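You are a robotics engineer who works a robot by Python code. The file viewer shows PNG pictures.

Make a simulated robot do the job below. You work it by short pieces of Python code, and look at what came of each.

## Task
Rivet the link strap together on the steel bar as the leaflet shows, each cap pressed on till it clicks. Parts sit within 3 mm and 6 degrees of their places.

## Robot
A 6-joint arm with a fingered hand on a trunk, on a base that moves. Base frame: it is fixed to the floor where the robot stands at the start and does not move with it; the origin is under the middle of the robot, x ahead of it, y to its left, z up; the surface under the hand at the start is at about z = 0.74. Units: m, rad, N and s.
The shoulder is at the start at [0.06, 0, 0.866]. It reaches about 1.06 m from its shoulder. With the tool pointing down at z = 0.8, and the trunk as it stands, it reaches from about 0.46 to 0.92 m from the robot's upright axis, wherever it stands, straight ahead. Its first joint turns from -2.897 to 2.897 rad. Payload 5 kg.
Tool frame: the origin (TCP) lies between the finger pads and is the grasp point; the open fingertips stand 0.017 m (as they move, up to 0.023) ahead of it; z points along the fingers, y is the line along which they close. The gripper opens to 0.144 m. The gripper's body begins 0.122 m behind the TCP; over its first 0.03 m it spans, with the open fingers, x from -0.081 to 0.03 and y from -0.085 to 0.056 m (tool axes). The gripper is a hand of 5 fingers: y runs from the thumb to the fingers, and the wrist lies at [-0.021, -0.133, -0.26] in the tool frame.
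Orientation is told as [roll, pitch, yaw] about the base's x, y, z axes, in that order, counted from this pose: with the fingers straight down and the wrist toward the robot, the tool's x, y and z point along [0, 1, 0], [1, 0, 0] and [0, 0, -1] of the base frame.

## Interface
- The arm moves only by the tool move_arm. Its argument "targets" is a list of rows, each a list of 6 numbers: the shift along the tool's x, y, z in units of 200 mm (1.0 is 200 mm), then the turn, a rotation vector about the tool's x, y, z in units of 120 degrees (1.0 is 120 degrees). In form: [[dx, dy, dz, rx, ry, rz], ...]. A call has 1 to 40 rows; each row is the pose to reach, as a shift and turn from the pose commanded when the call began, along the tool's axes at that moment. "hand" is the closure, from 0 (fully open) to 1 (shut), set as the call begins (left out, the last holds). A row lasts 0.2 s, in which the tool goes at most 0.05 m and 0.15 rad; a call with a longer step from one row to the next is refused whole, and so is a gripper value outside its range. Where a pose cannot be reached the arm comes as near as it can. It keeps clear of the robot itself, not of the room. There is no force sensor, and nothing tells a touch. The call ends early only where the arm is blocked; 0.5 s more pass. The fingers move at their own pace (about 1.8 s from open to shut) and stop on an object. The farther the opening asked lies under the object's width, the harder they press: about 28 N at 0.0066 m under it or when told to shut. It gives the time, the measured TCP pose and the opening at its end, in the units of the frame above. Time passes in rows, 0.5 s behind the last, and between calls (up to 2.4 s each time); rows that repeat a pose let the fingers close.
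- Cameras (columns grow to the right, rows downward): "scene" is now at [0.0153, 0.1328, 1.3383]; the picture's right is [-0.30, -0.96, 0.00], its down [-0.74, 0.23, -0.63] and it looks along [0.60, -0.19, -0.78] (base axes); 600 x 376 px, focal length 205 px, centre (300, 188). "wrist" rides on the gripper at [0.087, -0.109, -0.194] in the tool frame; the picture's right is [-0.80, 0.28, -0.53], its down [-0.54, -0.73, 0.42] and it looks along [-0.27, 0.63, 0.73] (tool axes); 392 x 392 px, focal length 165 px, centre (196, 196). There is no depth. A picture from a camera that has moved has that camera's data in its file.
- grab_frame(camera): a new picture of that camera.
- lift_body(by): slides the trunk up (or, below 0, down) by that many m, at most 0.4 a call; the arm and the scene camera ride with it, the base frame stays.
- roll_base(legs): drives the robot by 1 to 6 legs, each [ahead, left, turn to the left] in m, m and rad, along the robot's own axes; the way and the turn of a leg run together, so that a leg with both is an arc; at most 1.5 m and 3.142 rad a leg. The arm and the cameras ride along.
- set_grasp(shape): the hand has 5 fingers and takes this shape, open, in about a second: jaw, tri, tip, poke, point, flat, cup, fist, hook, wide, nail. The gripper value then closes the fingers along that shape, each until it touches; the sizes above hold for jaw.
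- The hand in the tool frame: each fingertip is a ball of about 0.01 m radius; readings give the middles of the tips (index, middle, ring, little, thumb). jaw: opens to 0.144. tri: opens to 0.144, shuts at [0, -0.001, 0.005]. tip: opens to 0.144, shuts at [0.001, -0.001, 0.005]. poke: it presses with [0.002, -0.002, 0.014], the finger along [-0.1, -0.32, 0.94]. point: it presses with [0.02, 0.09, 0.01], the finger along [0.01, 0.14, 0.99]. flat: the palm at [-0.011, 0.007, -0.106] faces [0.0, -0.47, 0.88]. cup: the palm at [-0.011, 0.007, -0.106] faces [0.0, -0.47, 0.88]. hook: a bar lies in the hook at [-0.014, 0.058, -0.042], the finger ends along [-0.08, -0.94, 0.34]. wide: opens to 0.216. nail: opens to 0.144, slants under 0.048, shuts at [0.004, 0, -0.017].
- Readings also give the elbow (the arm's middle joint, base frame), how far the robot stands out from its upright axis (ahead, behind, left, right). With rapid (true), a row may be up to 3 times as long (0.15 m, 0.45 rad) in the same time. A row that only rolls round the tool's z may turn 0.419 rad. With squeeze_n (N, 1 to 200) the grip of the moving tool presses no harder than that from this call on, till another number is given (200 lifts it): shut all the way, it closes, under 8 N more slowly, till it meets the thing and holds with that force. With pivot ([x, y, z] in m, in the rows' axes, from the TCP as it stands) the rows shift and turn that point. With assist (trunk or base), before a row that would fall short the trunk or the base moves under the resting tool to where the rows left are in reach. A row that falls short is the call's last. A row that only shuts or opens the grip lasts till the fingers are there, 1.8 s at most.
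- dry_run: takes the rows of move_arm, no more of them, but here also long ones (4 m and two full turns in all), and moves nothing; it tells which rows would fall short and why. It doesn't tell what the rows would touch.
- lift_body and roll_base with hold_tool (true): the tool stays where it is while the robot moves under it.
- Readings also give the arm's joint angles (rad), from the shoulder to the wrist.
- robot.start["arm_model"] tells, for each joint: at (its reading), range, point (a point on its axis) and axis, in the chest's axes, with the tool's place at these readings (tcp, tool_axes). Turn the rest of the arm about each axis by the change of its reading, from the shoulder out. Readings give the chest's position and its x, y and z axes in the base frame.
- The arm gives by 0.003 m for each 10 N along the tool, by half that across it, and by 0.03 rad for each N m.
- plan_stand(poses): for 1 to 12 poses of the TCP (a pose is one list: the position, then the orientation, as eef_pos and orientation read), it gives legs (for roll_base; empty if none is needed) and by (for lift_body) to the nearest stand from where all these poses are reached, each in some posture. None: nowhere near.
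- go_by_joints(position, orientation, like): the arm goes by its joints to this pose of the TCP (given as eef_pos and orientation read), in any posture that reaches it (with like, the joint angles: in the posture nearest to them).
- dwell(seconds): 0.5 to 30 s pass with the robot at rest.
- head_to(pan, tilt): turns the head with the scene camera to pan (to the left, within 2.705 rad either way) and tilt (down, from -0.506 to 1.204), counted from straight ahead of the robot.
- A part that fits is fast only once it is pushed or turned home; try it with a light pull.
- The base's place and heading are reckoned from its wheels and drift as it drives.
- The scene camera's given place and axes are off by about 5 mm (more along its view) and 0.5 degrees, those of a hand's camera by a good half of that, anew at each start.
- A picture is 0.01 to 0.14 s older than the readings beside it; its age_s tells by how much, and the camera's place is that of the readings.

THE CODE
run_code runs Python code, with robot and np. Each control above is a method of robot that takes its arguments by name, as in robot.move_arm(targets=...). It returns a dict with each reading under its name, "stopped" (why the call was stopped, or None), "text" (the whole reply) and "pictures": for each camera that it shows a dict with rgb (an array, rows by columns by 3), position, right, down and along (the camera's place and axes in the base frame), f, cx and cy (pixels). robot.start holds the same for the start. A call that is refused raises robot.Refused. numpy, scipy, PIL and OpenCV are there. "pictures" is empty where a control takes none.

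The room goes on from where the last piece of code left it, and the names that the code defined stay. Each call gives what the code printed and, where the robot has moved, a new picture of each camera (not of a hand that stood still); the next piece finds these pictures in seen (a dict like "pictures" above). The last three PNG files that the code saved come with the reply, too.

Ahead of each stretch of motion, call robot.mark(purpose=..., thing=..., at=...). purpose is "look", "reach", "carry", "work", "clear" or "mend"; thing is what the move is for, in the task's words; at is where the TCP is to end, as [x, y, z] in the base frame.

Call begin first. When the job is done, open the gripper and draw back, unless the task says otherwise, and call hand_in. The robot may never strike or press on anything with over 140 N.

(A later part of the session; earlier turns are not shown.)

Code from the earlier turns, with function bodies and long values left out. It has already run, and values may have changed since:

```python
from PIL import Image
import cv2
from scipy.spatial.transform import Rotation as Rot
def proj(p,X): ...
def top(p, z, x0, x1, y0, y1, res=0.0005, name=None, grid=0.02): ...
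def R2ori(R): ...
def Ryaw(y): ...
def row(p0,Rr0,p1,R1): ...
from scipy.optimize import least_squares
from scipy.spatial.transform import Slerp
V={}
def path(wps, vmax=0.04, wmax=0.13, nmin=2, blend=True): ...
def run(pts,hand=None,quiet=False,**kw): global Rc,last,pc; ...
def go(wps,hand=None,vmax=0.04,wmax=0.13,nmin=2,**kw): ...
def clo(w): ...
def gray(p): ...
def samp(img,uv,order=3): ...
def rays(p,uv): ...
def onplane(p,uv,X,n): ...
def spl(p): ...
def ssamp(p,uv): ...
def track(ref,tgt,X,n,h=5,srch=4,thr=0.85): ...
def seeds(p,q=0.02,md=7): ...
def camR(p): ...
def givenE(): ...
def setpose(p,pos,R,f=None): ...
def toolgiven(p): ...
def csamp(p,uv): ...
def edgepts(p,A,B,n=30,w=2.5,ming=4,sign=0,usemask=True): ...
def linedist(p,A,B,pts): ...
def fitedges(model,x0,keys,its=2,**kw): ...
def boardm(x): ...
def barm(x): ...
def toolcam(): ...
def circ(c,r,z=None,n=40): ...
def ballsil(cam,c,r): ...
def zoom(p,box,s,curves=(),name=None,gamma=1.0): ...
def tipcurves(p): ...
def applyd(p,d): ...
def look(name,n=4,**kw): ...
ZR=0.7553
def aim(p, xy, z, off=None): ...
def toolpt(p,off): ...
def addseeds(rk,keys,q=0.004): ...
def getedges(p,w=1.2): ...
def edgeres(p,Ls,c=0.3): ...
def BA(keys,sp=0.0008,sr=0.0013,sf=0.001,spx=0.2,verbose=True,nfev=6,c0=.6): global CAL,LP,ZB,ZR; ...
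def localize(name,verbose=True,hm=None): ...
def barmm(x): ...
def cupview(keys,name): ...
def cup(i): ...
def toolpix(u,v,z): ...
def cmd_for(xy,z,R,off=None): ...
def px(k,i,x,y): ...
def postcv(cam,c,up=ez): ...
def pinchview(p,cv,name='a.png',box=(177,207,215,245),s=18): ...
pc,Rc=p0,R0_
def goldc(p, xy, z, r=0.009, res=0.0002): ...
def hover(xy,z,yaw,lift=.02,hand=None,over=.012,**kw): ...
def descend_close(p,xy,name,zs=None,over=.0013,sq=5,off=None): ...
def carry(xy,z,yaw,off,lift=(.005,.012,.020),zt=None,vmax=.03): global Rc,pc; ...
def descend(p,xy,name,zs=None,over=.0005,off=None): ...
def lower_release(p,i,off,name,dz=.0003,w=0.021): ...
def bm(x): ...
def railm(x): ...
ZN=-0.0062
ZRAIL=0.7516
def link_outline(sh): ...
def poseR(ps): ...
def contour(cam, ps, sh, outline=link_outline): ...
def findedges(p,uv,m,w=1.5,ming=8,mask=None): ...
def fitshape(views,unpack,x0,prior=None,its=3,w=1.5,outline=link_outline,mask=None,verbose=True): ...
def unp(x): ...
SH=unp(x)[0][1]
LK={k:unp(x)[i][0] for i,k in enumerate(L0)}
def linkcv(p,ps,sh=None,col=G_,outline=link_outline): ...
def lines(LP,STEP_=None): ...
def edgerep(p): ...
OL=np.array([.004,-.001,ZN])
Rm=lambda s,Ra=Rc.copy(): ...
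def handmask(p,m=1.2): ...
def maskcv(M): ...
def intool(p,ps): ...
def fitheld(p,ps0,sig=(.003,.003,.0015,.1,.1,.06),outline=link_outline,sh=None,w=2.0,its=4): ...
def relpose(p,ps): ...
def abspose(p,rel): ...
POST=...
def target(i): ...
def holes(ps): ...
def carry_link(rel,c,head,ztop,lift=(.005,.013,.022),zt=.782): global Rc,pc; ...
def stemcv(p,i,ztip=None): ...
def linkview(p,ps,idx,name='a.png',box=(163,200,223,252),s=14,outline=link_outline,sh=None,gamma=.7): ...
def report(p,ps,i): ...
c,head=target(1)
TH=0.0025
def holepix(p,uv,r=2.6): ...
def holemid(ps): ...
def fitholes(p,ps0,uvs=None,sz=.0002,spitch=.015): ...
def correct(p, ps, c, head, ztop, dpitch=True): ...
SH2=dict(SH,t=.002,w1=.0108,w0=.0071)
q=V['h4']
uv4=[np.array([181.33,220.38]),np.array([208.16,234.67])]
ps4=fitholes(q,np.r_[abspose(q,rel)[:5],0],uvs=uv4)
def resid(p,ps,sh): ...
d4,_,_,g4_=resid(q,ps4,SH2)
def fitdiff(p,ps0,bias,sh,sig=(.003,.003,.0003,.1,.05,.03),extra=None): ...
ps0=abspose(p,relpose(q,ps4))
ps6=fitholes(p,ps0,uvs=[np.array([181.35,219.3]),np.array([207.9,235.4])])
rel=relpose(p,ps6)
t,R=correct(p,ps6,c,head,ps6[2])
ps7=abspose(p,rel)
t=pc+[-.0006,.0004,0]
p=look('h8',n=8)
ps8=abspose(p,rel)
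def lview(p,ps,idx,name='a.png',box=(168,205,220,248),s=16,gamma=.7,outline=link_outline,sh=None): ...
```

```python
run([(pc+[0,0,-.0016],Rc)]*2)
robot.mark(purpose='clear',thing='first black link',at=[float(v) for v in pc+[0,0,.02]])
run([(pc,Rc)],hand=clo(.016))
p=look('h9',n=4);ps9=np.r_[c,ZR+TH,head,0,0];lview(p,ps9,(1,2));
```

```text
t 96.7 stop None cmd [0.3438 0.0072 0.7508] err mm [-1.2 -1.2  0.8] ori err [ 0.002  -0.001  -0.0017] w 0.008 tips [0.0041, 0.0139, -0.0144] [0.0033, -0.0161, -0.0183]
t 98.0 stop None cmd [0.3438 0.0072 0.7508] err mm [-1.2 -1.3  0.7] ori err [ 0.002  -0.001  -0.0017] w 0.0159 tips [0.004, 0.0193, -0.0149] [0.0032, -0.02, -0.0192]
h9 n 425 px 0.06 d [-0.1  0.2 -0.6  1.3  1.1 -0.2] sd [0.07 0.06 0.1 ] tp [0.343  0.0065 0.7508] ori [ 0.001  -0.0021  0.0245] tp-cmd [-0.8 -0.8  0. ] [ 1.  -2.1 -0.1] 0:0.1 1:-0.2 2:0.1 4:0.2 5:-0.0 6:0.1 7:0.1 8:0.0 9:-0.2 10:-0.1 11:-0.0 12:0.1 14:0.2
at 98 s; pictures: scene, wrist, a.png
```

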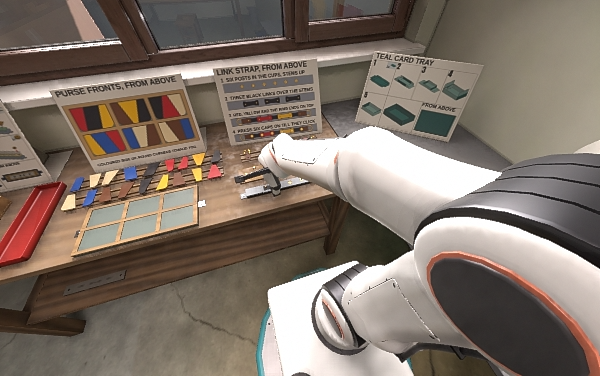

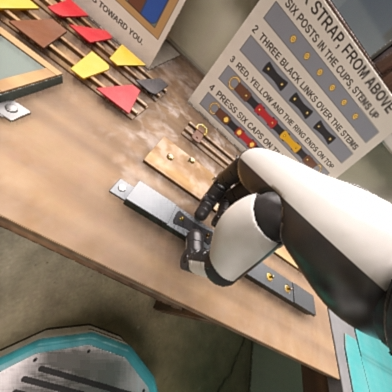

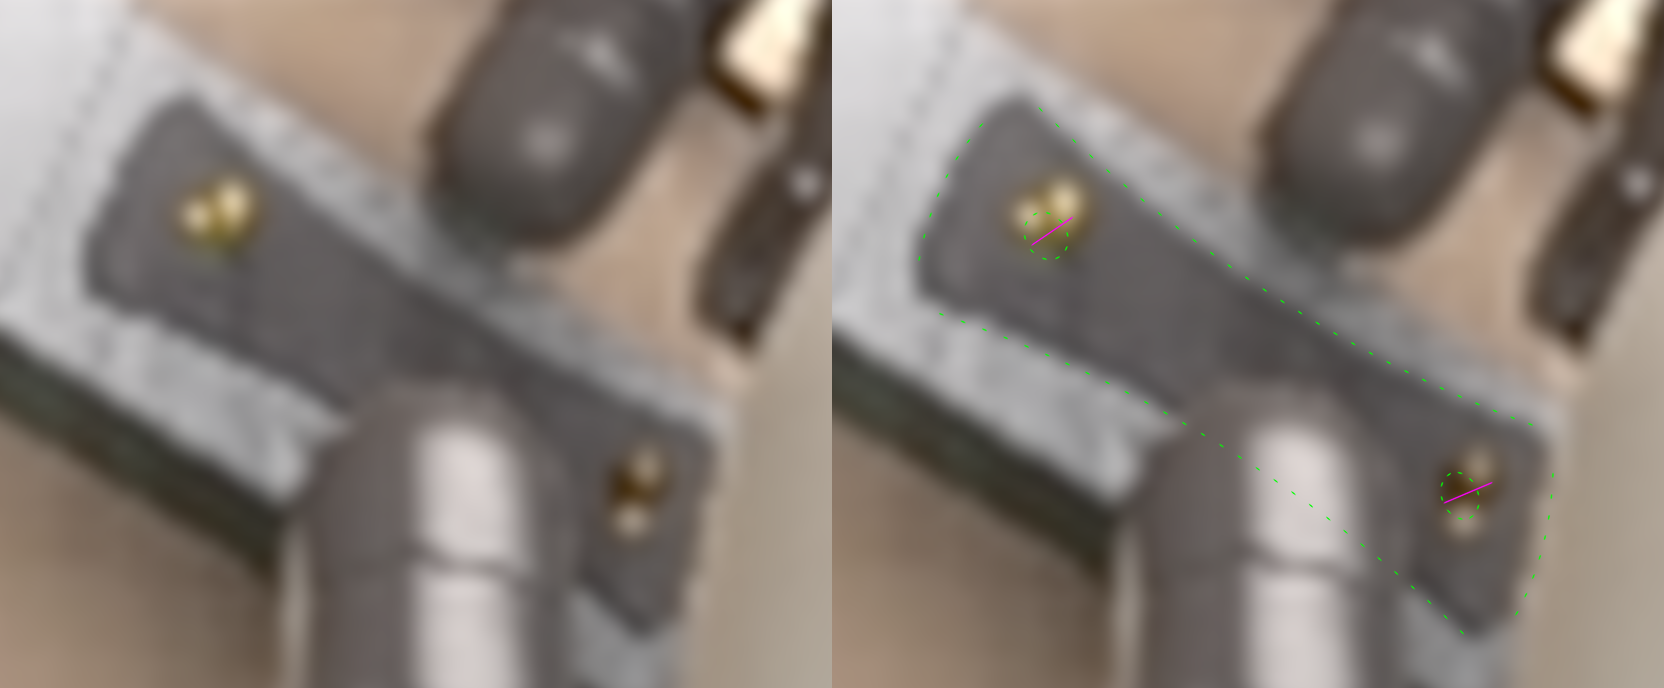

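```python
def reach_rack(xy,yaw,name,z=None,ff=np.array([.0028,-.0014,0]),hand=None,off=None):
    R=Ryaw(yaw);t=cmd_for(xy,(z or ZRAIL+.005),R,OL if off is None else off)+ff
    Rm=lambda s,Ra=Rc.copy():Slerp([0,1],Rot.from_matrix(np.array([Ra,R])))(s).as_matrix()
    a=pc+[0,0,.018]
    pts=path([(a,Rc),(np.r_[a[:2]*.85+t[:2]*.15,.780],Rm(.15)),(np.r_[a[:2]*.05+t[:2]*.95,.774],Rm(.97)),(t,R)],vmax=.035)
    d=robot.dry_run(targets=[row(pc,Rc,*x) for x in pts]);assert 'every row' in d['text'],d['text']
    run(pts,hand=hand);return look(name)
def fitrack(p,ps):
    x=fitshape([p],lambda x:[(np.r_[x[:2],ps[2],x[2]],SH)],ps[[0,1,3]],mask=handmask(p),w=2);return np.r_[x[:2],ps[2],x[2],0,0]
def down_rack(p,ps,name):
    ps1=fitrack(p,ps);print('moved mm',(ps1[:4]-ps[:4])*1e3)
    assert np.hypot(*(ps1[:2]-ps[:2]))<.002
    t=aim(p,ps1[:2],ZRAIL+ZN-.0007,OL)
    go([(np.r_[t[:2],t[2]+.006],Rc),(t,Rc)],vmax=.005)
    q=look(name);ps2=fitrack(q,ps1);print(ps2,intool(q,ps2));lview(q,ps2,(),sh=SH);return q,ps2
robot.mark(purpose='reach',thing='second black link',at=[0.541,-0.041,0.745])
ps=LK['k2'];p=reach_rack(ps[:2],ps[3]-np.pi/2,'i1')
p,ps2=down_rack(p,ps,'i2')
```

```text
t 102.2 stop None cmd [ 0.5412 -0.0412  0.7566] err mm [ 0.7 -1.6 -0.2] ori err [0.005  0.0011 0.0057] w 0.0166 tips [0.0039, 0.0189, -0.0157] [0.0032, -0.02, -0.0192]
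i1 n 247 px 0.19 d [-1.1  0.5  0.  -3.9  2.5 -1.2] sd [0.02 0.05 0.03] tp [ 0.5392 -0.0414  0.7565] ori [-0.0052  0.0043 -1.5564] tp-cmd [-2.1 -0.2 -0.1] [4.3 5.2 6.3] 0:-0.3 1:-0.1 4:-0.1 5:-0.2 8:0.4 9:0.1 12:0.0 13:-0.1 14:0.0 15:0.1
rms 0.34 n 53 sd mm [0.13 0.12 6.02]
moved mm [ 0.2054  0.5298  0.     -0.891 ]
t 103.4 stop None cmd [ 0.5407 -0.0391  0.7448] err mm [-0.1 -1.3  0.7] ori err [0.005  0.0011 0.0057] w 0.0166 tips [0.0039, 0.0189, -0.0157] [0.0032, -0.02, -0.0192]
i2 n 240 px 0.20 d [-0.5  1.1  0.5 -2.1  1.3  1.1] sd [0.02 0.05 0.03] tp [ 0.5386 -0.0397  0.744 ] ori [-0.0045  0.0035 -1.5558] tp-cmd [-2.1 -0.5 -0.7] [3.4 4.5 6.9] 0:-0.2 1:-0.2 4:-0.3 5:-0.2 8:0.2 9:1.1 12:0.1 13:-0.1 14:-0.0 15:0.0
rms 0.44 n 56 sd mm [0.14 0.1  5.22]
[ 0.5428 -0.0382  0.7545  0.0039  0.      0.    ] (array([ 0.0041, -0.0015, -0.0105]), np.float64(0.6349071000559511))
at 103 s; pictures: scene, wrist, a.png
```

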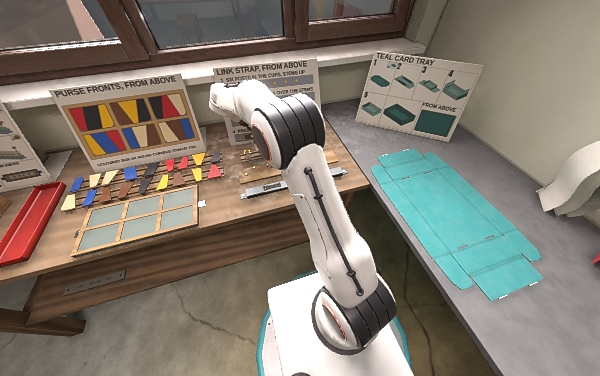

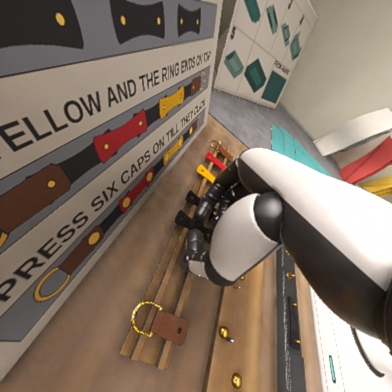

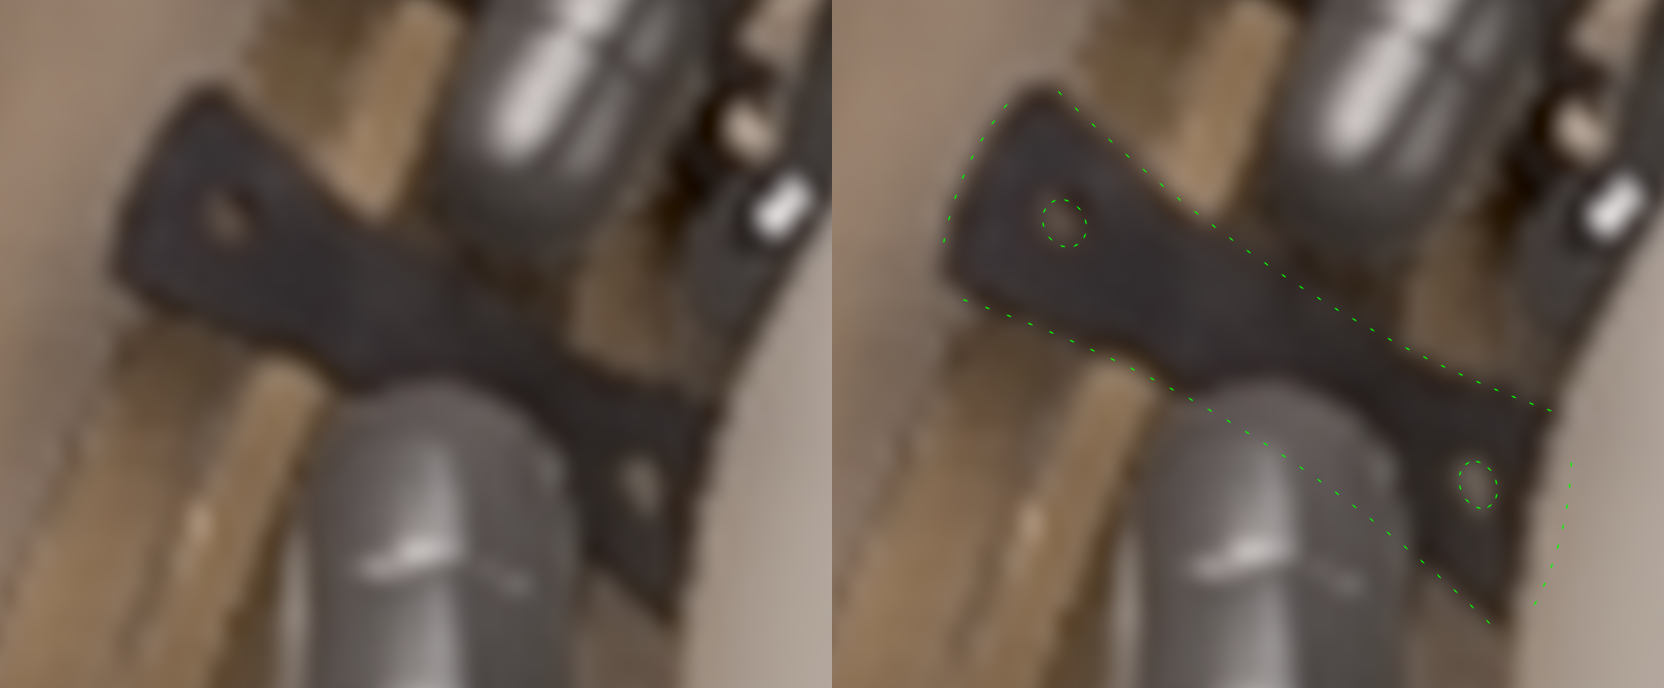

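```python
def close_carry(ps2,i,name,ztop,sq=6,thing='link'):
    r=run([(pc,Rc)]*3,hand=1,squeeze_n=sq)
    p=look(name+'3',verbose=False);ps3=fitheld(p,ps2,sig=(.003,.003,.0003,.1,.03,.02),sh=SH);print(ps3,intool(p,ps3));im1=lview(p,ps3,(),None,sh=SH,s=12)
    assert r['width']>.005
    rel=relpose(p,ps3);c,head=target(i)
    robot.mark(purpose='carry',thing=thing,at=[float(c[0])+.002,float(c[1])-.004,0.752])
    carry_link(rel,c+[.002,.0013],head,ztop-.001)
    p=look(name+'4',n=8);ps0=abspose(p,rel);ps0[5]=0;ps4=fitholes(p,ps0);report(p,ps4,i)
    Image.fromarray(im1).save('a.png');lview(p,ps4,(i,i+1),'b.png');return p,ps4
p,ps4=close_carry(ps2,3,'i',ZR+.0155,thing='second black link')
```

```text
t 104.9 stop None cmd [ 0.5407 -0.0391  0.7448] err mm [ 0.  -1.2  1. ] ori err [0.005  0.0011 0.0057] w 0.0076 tips [0.0048, 0.0137, -0.0159] [0.0026, -0.0176, -0.0182]
rms 0.4 n 68 sd mm [ 0.19  0.2   0.29  8.61 18.13 12.82]
[ 0.5433 -0.0367  0.7544  0.0415 -0.0201 -0.0154] (array([ 0.0045, -0.0029, -0.0101]), np.float64(-1.5382224540183496))
t 109.8 stop None cmd [ 0.3459 -0.082   0.7611] err mm [ 0.3 -1.   1. ] ori err [-0.001   0.001   0.0056] w 0.0073 tips [0.0048, 0.0137, -0.0159] [0.0025, -0.0164, -0.0174]
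i4 n 448 px 0.07 d [-0.8  1.  -0.8  2.6 -0.8 -2.7] sd [0.05 0.07 0.1 ] tp [ 0.3463 -0.0829  0.7607] ori [ 0.0002  0.0012 -0.0288] tp-cmd [ 0.4 -0.8 -0.4] [0.3 1.2 4.8] 0:0.1 1:-0.1 2:0.1 4:0.3 5:-0.1 6:0.0 7:0.6 8:-0.1 9:-0.1 10:-0.0 11:0.0 12:0.1 13:-0.2 14:0.2 15:1.0
holes px [array([181.09, 220.38]), array([208.  , 235.77])] contrast [170, 171]
link [ 0.3439 -0.0784  0.7709  1.5504 -0.0229  0.0372] in tool (array([ 0.0044, -0.0026, -0.0102]), np.float64(-0.4775036349997256))
hole-stem mm [ 3.01  0.48 13.37] [ 2.39  0.12 15.05]
at 110 s; pictures: scene, wrist, a.png, b.png
```

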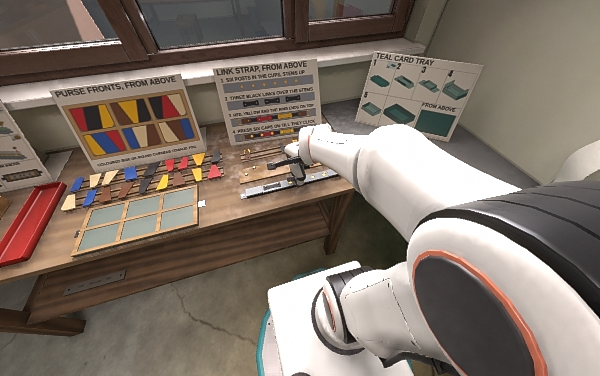

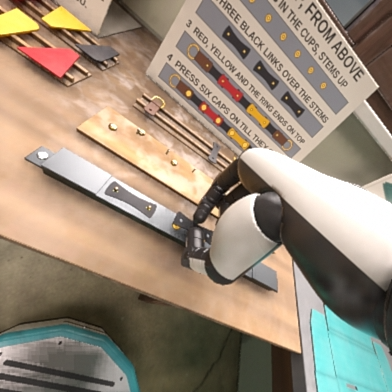

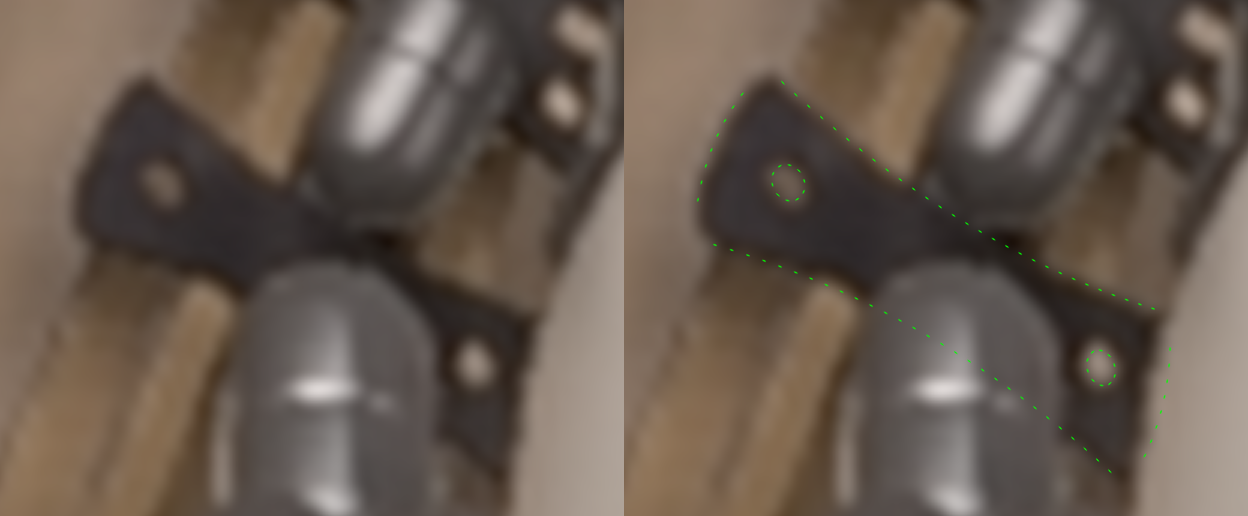

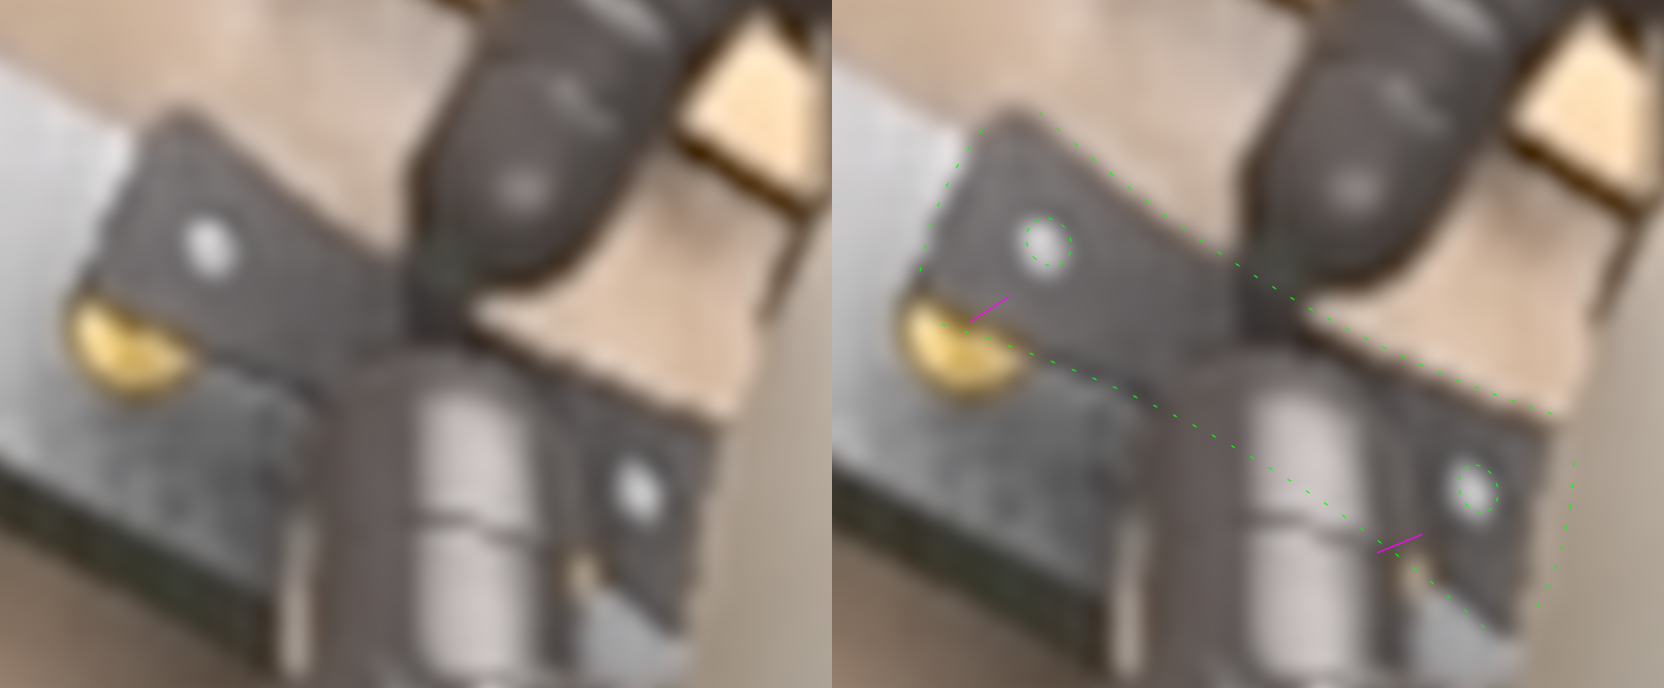

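```python
def align(p,ps,i,ztop,name,c=None,head=None):
    if c is None: c,head=target(i)
    rel=relpose(p,ps);t,R=correct(p,ps,c,head,ztop)
    run([(np.r_[t[:2]*.7+pc[:2]*.3,(t[2]+pc[2])/2],Slerp([0,1],Rot.from_matrix(np.array([Rc,R])))(.7).as_matrix()),(t,R)])
    q=look(name,n=6);return q,abspose(q,rel)
p,ps5=align(p,ps4,3,ZR+.0120,'i5');report(p,ps5,3);lview(p,ps5,(3,4));
```

```text
t 110.5 stop None cmd [ 0.3433 -0.0823  0.7588] err mm [-0.6 -0.  -0. ] ori err [0.0011 0.003  0.0009] w 0.0073 tips [0.0048, 0.0137, -0.0159] [0.0025, -0.0164, -0.0174]
i5 n 437 px 0.07 d [ 0.7 -0.3 -0.9  0.7 -0.7 -0.3] sd [0.06 0.06 0.1 ] tp [ 0.3434 -0.083   0.7578] ori [ 0.0001  0.0023 -0.02  ] tp-cmd [ 0.2 -0.7 -1.1] [ 0.1  2.3 -0.1] 0:0.1 1:-0.1 2:0.0 4:0.3 5:-0.1 6:-0.1 7:0.4 8:-0.1 9:-0.1 10:-0.0 11:0.0 12:0.1 13:-0.3 14:0.2 15:0.9
link [ 0.341  -0.0786  0.768   1.5592 -0.0218  0.0374] in tool (array([ 0.0044, -0.0026, -0.0102]), np.float64(-0.47750363499974735))
hole-stem mm [-0.08  0.33 10.49] [-0.3  -0.04 12.17]
at 111 s; pictures: scene, wrist, a.png
```

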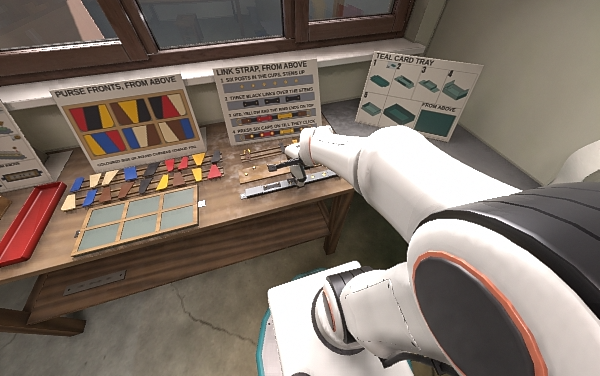

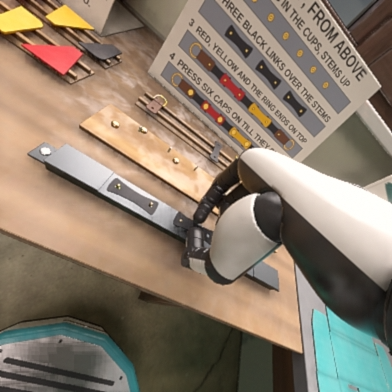

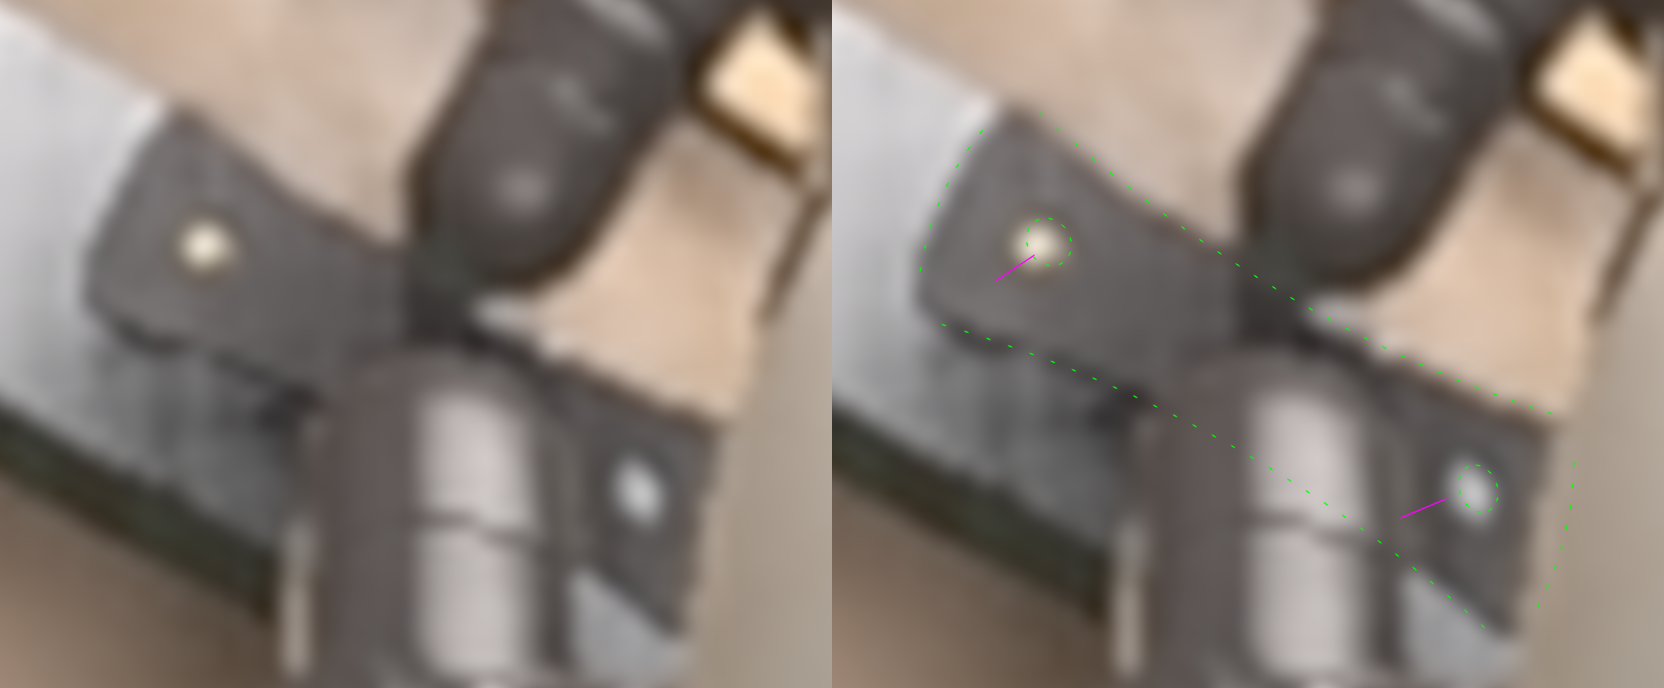

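```python
def insert(p,ps,i,name,ztcp=None,dxy=(0,0),idx=None):
    ztcp=ztcp or ZR+ZN+.0004
    rel=relpose(p,ps);dz=ztcp-p['tp'][2];t=pc+np.r_[dxy,0]
    run([(t+[0,0,dz*s],Rc) for s in(.15,.4,.7,1)])
    q=look(name,n=6);a=abspose(q,rel);return q,a
p,ps6=insert(p,ps5,3,'i6');report(p,ps6,3);lview(p,ps6,(3,4));
```

```text
t 111.6 stop None cmd [ 0.3433 -0.0823  0.7519] err mm [-1.  -0.4 -0.8] ori err [0.0031 0.0029 0.0009] w 0.0073 tips [0.0048, 0.0137, -0.0159] [0.0025, -0.0164, -0.0174]
i6 n 433 px 0.07 d [-0.2 -0.7  0.1 -0.5 -0.8 -0. ] sd [0.05 0.06 0.09] tp [ 0.3428 -0.083   0.7509] ori [ 0.0009  0.0029 -0.0203] tp-cmd [-0.5 -0.7 -1. ] [ 0.9  2.9 -0.4] 0:0.1 1:-0.1 2:0.1 4:0.3 5:-0.1 6:0.0 7:0.2 8:-0.1 9:-0.1 10:-0.1 11:0.0 12:0.1 14:0.1 15:0.8
link [ 0.3403 -0.0786  0.7611  1.559  -0.0212  0.0366] in tool (array([ 0.0044, -0.0026, -0.0102]), np.float64(-0.4775036349997921))
hole-stem mm [-0.74  0.26  3.64] [-0.97 -0.11  5.28]
at 112 s; pictures: scene, wrist, a.png
```

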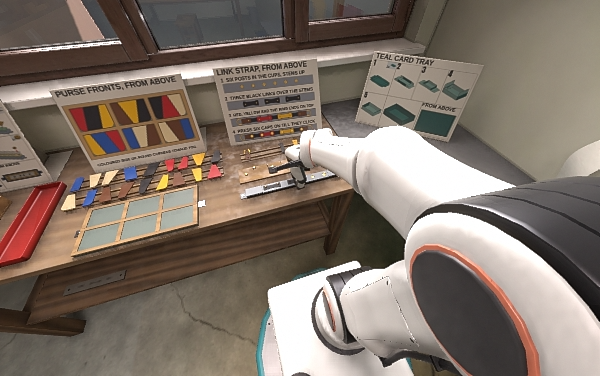

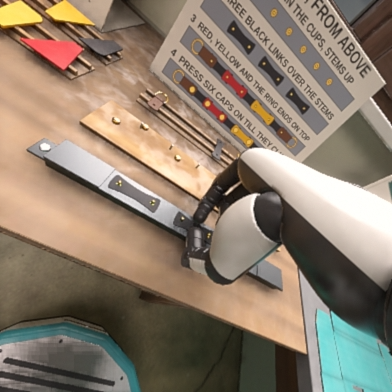

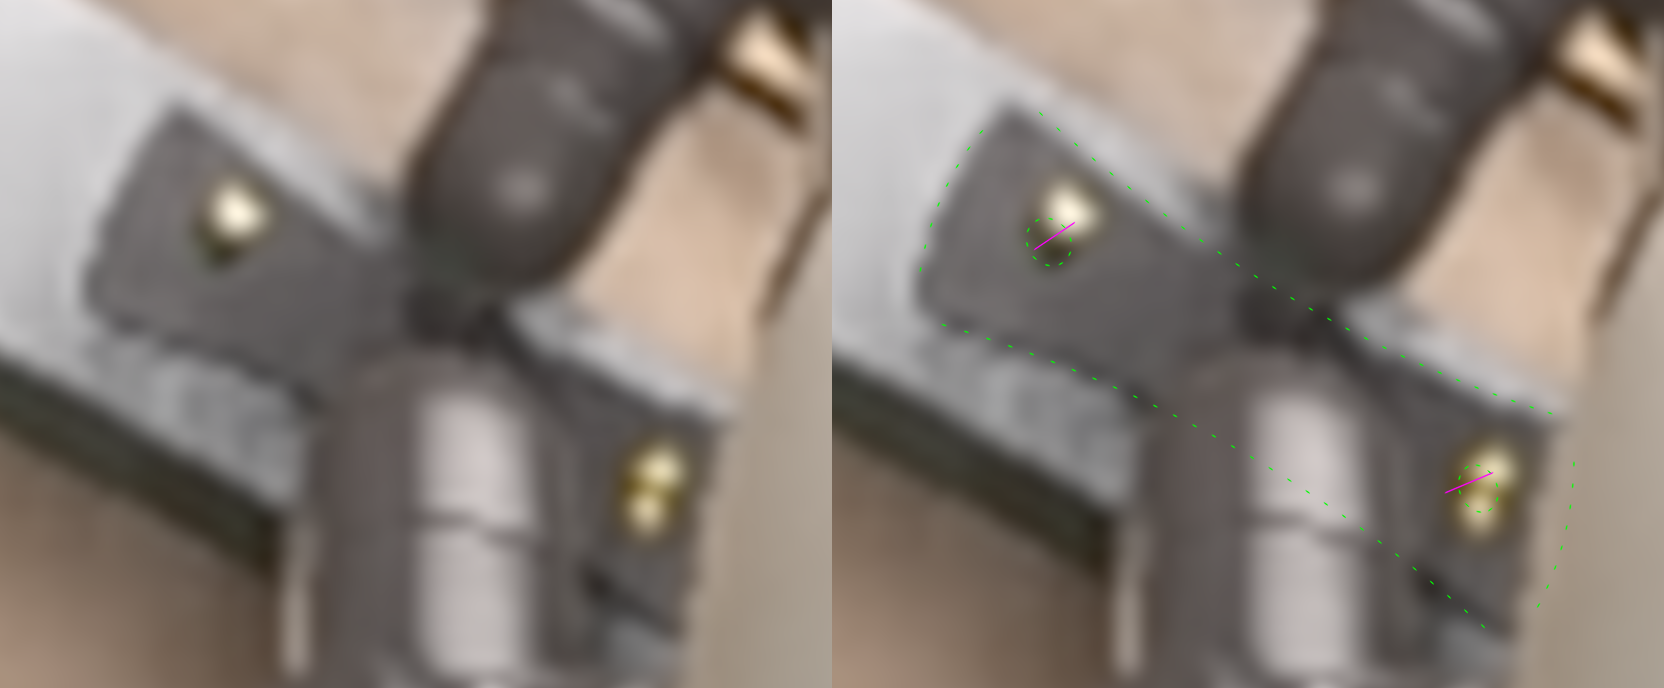

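```python
def release(name,i,ztop,thing,w=.016):
    robot.mark(purpose='clear',thing=thing,at=[float(v) for v in pc+[0,0,.018]])
    run([(pc,Rc)],hand=clo(w))
    p=look(name,n=4,verbose=False);c,head=target(i);lview(p,np.r_[c,ztop,head,0,0],(i,i+1),'c.png',s=12);return p
p=release('i7',3,ZR+TH,'second black link')
robot.mark(purpose='reach',thing='third black link',at=[0.54,-0.08,0.745])
ps=LK['k3'];p=reach_rack(ps[:2],ps[3]-np.pi/2-.005,'j1',ff=np.array([.002,0,0]))
p,ps2=down_rack(p,ps,'j2')
```

```text
t 113.1 stop None cmd [ 0.3433 -0.0823  0.7519] err mm [-1.  -0.5 -0.6] ori err [0.0031 0.0029 0.0009] w 0.0157 tips [0.0037, 0.0193, -0.0149] [0.003, -0.0199, -0.0168]
t 117.3 stop None cmd [ 0.5393 -0.0796  0.7566] err mm [-2.2  0.8  1.4] ori err [-0.001  -0.001   0.0007] w 0.0157 tips [0.0037, 0.0193, -0.0149] [0.003, -0.0199, -0.0168]
j1 n 205 px 0.18 d [-0.3  0.2  0.2 -1.6  2.6  0.6] sd [0.02 0.05 0.03] tp [ 0.5359 -0.0784  0.7571] ori [-0.003  -0.003  -1.5665] tp-cmd [-3.4  1.2  0.5] [-3.1  3.   2.2] 0:-0.0 1:0.0 4:-0.1 5:-0.1 12:0.0 13:-0.0 14:-0.1 15:0.1
rms 0.4 n 58 sd mm [0.12 0.1  5.64]
moved mm [ 0.3557  0.6141  0.     -3.746 ]
t 118.6 stop None cmd [ 0.541  -0.0803  0.7442] err mm [-0.6 -0.2 -0.1] ori err [-0.001  -0.001   0.0007] w 0.0157 tips [0.0037, 0.0193, -0.0149] [0.003, -0.0199, -0.0168]
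j2 n 184 px 0.18 d [-0.6 -0.4  0.2 -1.7  3.4 -0.5] sd [0.02 0.05 0.03] tp [ 0.5386 -0.0801  0.7438] ori [-0.0039 -0.0041 -1.5662] tp-cmd [-2.4  0.2 -0.4] [-4.1  3.9  2.5] 0:0.0 1:0.0 4:-0.1 5:0.1 12:0.1 13:-0.1 14:-0.2 15:0.1
rms 0.39 n 52 sd mm [0.15 0.11 5.81]
[ 0.5417 -0.0781  0.7545  0.0068  0.      0.    ] (array([ 0.003 , -0.002 , -0.0107]), np.float64(-0.12939902933626832))
at 119 s; pictures: scene, wrist, c.png, a.png
```

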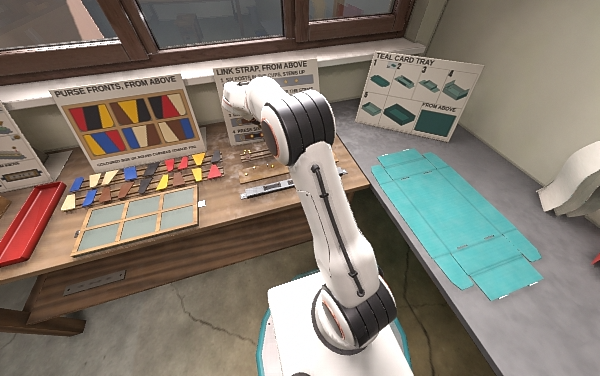

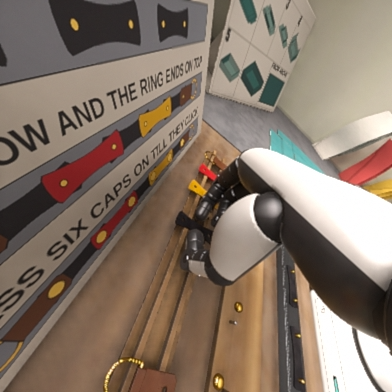

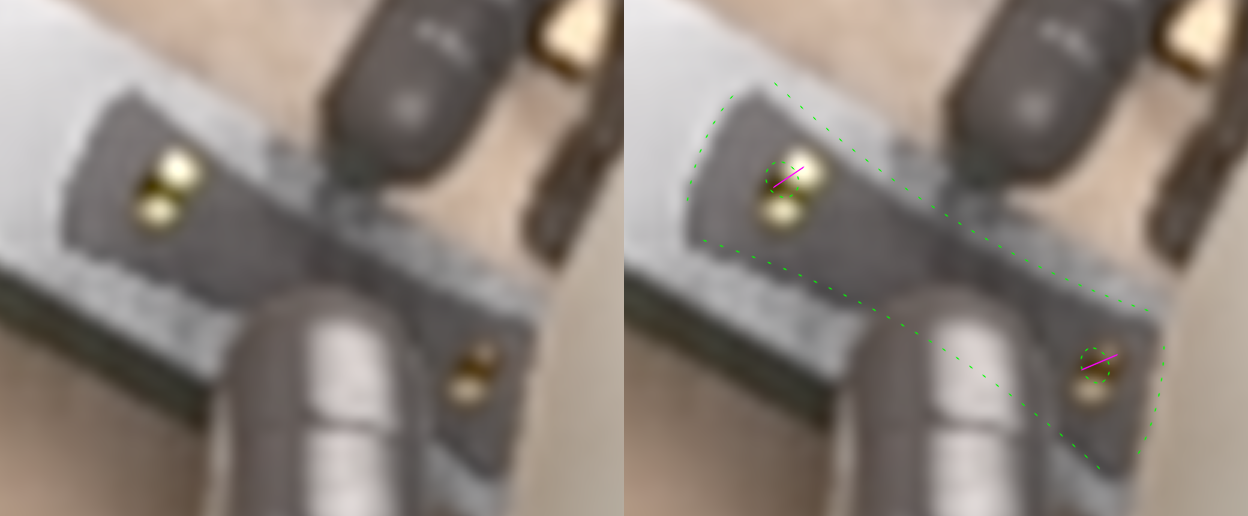

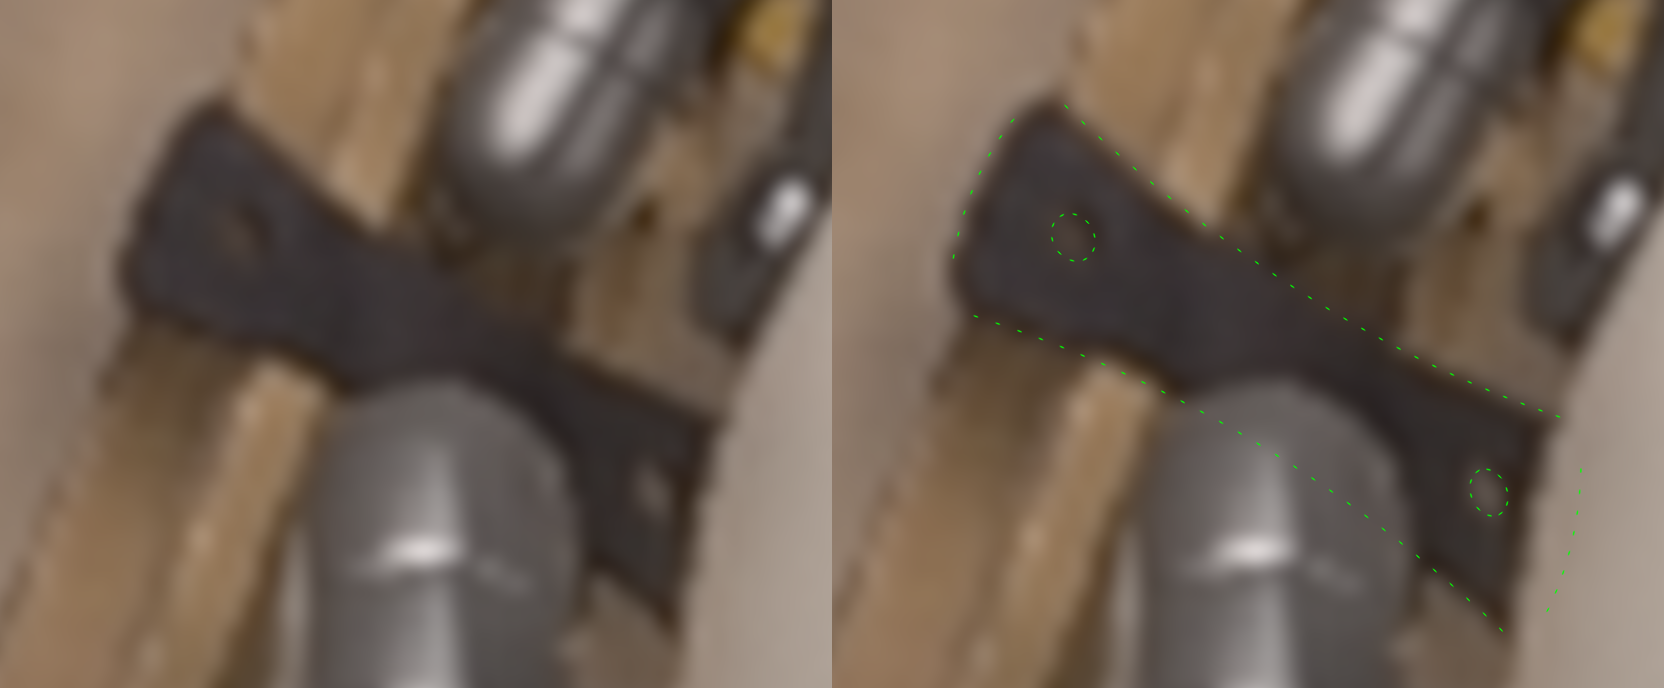

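```python
for k in ['h4','h7','h9']:
    print(k,[np.round((goldc(V[k],POST[i],ZR+.0005)-POST[i])*1e3,1) for i in (5,6)])
ims=[top(V[k],ZR,0.325,0.36,-0.215,-0.125,res=0.0001,grid=.01) for k in ['h9','gr']]
for im in ims:
    for i in(5,6): cv2.circle(im,(int((-.125-POST[i][1])/.0001),int((.36-POST[i][0])/.0001)),80,(0,255,255),1)
Image.fromarray(np.vstack(ims)).save('c.png')
def close_carry(ps2,i,name,ztop,sq=6,thing='link',ff=(.0007,.001)):
    r=run([(pc,Rc)]*3,hand=1,squeeze_n=sq)
    p=look(name+'3',verbose=False);ps3=fitheld(p,ps2,sig=(.003,.003,.0003,.1,.03,.02),sh=SH);print(ps3,intool(p,ps3));im1=lview(p,ps3,(),None,sh=SH,s=12)
    Image.fromarray(im1).save('a.png')
    assert r['width']>.005
    rel=relpose(p,ps3);c,head=target(i)
    robot.mark(purpose='carry',thing=thing,at=[float(c[0])+.002,float(c[1])-.004,0.752])
    carry_link(rel,c+ff,head,ztop)
    p=look(name+'4',n=8);ps0=abspose(p,rel);ps0[5]=0;ps4=fitholes(p,ps0);report(p,ps4,i)
    lview(p,ps4,(i,i+1),'b.png');return p,ps4
p,ps4=close_carry(ps2,5,'j',ZR+.0150,thing='third black link')
```

```text
h4 [array([-0.3,  1.7]), array([-0.9,  0.7])]
h7 [array([-0.3,  1.7]), array([-0.5,  2.1])]
h9 [array([-0.1,  1.6]), array([-0.8,  2. ])]
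t 120.0 stop None cmd [ 0.541  -0.0803  0.7442] err mm [-0.6 -0.2 -0. ] ori err [-0.001  -0.001   0.0007] w 0.0065 tips [0.0051, 0.011, -0.0162] [0.0026, -0.0164, -0.0175]
rms 0.41 n 58 sd mm [ 0.2   0.21  0.29  9.42 18.69 14.49]
[ 0.5419 -0.0766  0.7545  0.0079 -0.0142 -0.0037] (array([ 0.0032, -0.0035, -0.0106]), np.float64(-0.2277959277985346))
t 124.7 stop None cmd [ 0.3455 -0.171   0.761 ] err mm [ 0.2 -0.4 -0.4] ori err [-0.    -0.002  0.001] w 0.0061 tips [0.0052, 0.012, -0.0151] [0.0026, -0.0164, -0.0175]
j4 n 392 px 0.07 d [-0.2  0.1  0.3  2.1 -0.1  0.5] sd [0.07 0.13 0.14] tp [ 0.3463 -0.1717  0.7602] ori [-0.0004 -0.002  -0.0053] tp-cmd [ 0.8 -0.7 -0.8] [-0.4 -2.  -1.4] 0:0.0 1:-0.2 2:0.0 4:0.2 5:-0.1 9:-0.1 12:0.1 13:-0.2 14:0.1 15:1.0
holes px [array([182.34, 220.82]), array([208.47, 237.01])] contrast [119, 119]
link [ 0.343  -0.1688  0.7709  1.5523 -0.0123  0.0102] in tool (array([ 0.0029, -0.0033, -0.0107]), np.float64(0.7528571644595448))
hole-stem mm [ 2.15 -0.01 13.98] [ 1.32  0.   14.43]
at 125 s; pictures: scene, wrist, c.png, a.png, b.png
```

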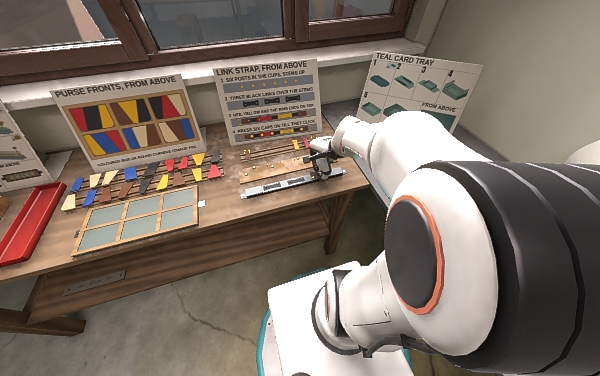

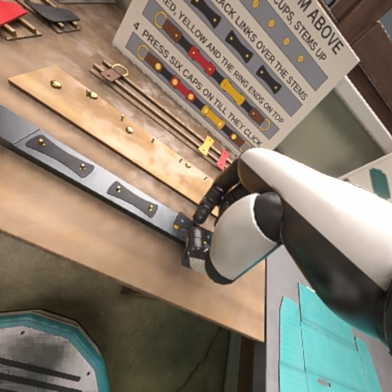

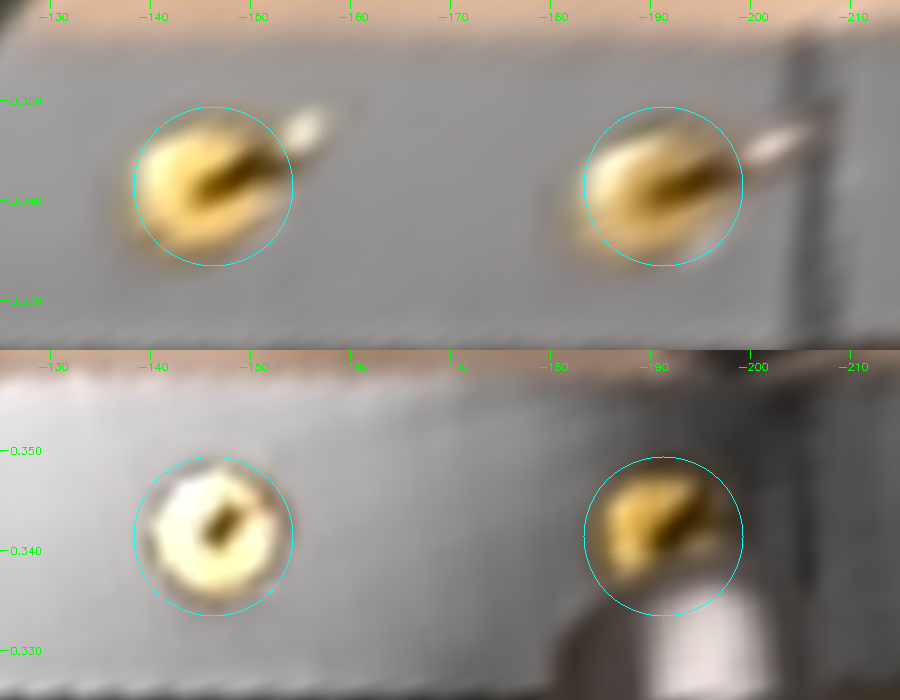

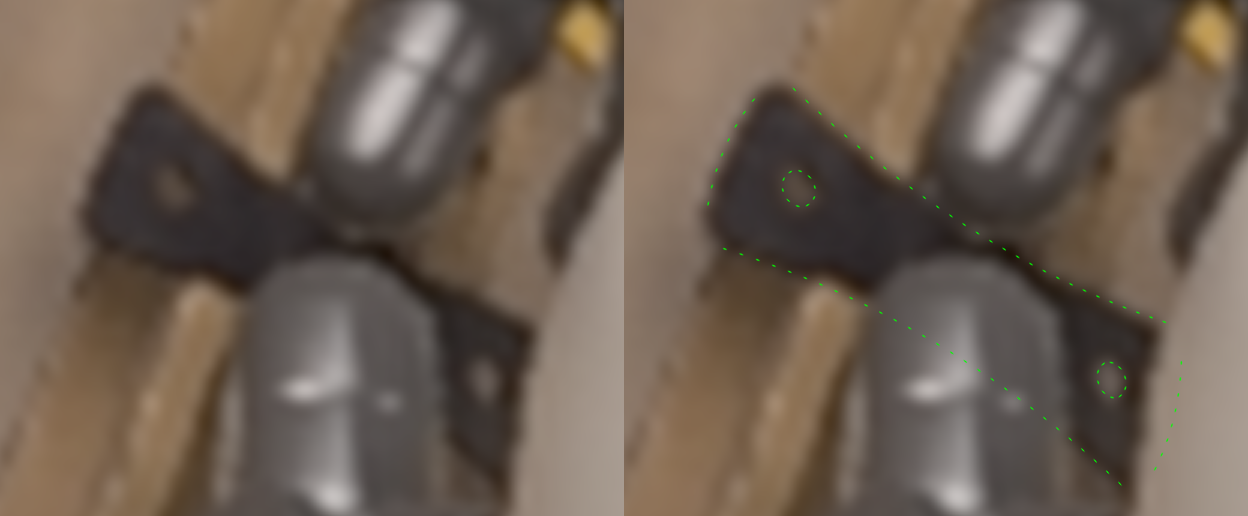

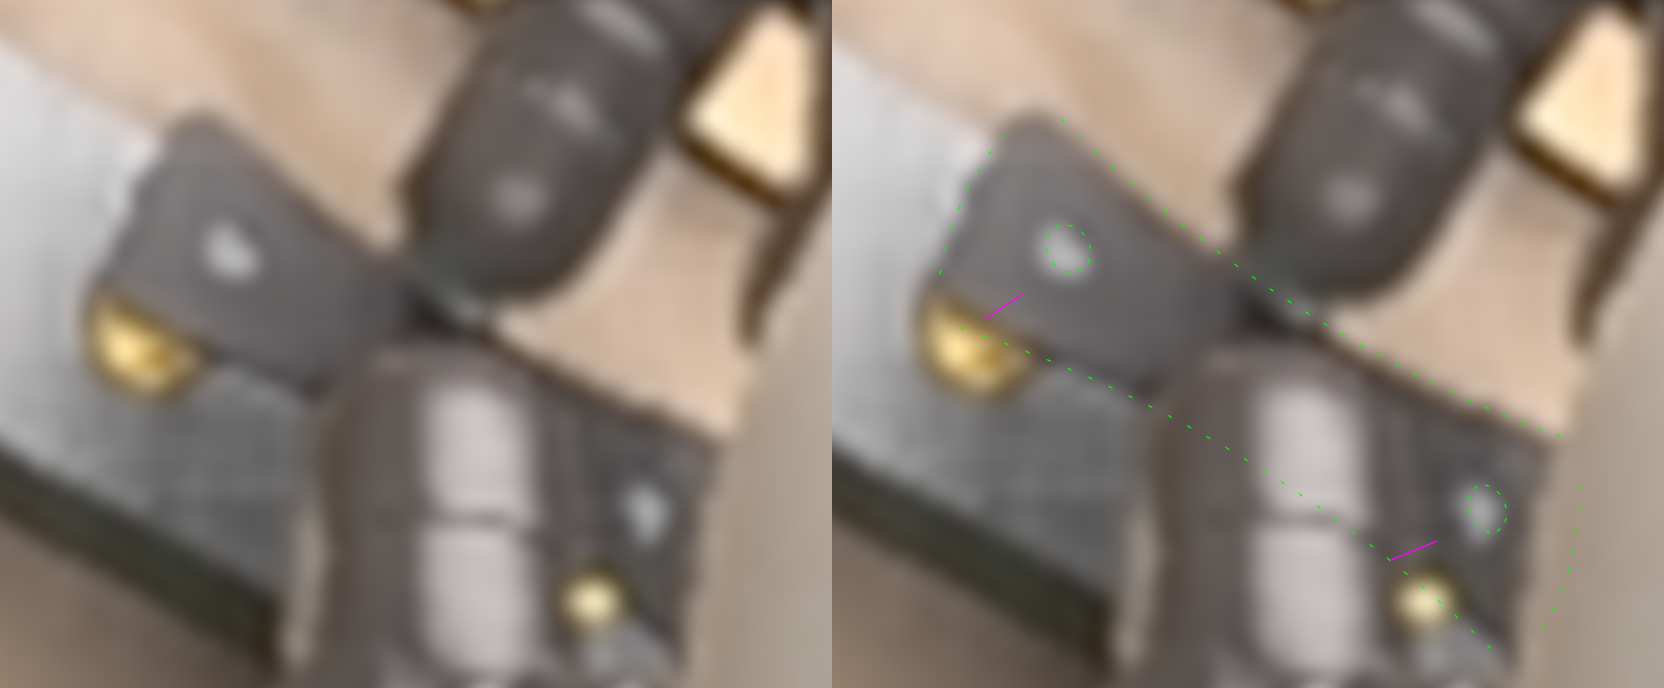

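```python
POST[6]=np.array([.3411,-.1913])
p,ps5=align(p,ps4,5,ZR+.0118,'j5');report(p,ps5,5);lview(p,ps5,(5,6));
```

```text
t 125.6 stop None cmd [ 0.3437 -0.171   0.7586] err mm [ 0.2 -1.6 -0.8] ori err [-0.002  -0.002  -0.0011] w 0.0061 tips [0.0052, 0.012, -0.0151] [0.0026, -0.0164, -0.0175]
j5 n 386 px 0.07 d [-0.8 -1.2 -0.9  0.3  0.8  1.7] sd [0.08 0.13 0.14] tp [ 0.344  -0.1722  0.758 ] ori [-0.0015 -0.0016  0.0101] tp-cmd [ 0.3 -1.2 -0.6] [-1.4 -1.6 -0. ] 0:0.1 1:-0.2 2:0.0 4:0.3 5:-0.1 8:-0.3 9:-0.1 12:0.1 13:0.1 14:0.1 15:1.0
link [ 0.3407 -0.1693  0.7686  1.5677 -0.0119  0.0113] in tool (array([ 0.0029, -0.0033, -0.0107]), np.float64(0.7528571644594904))
hole-stem mm [-0.52 -0.47 11.74] [-0.46 -0.47 12.24]
at 126 s; pictures: scene, wrist, a.png
```

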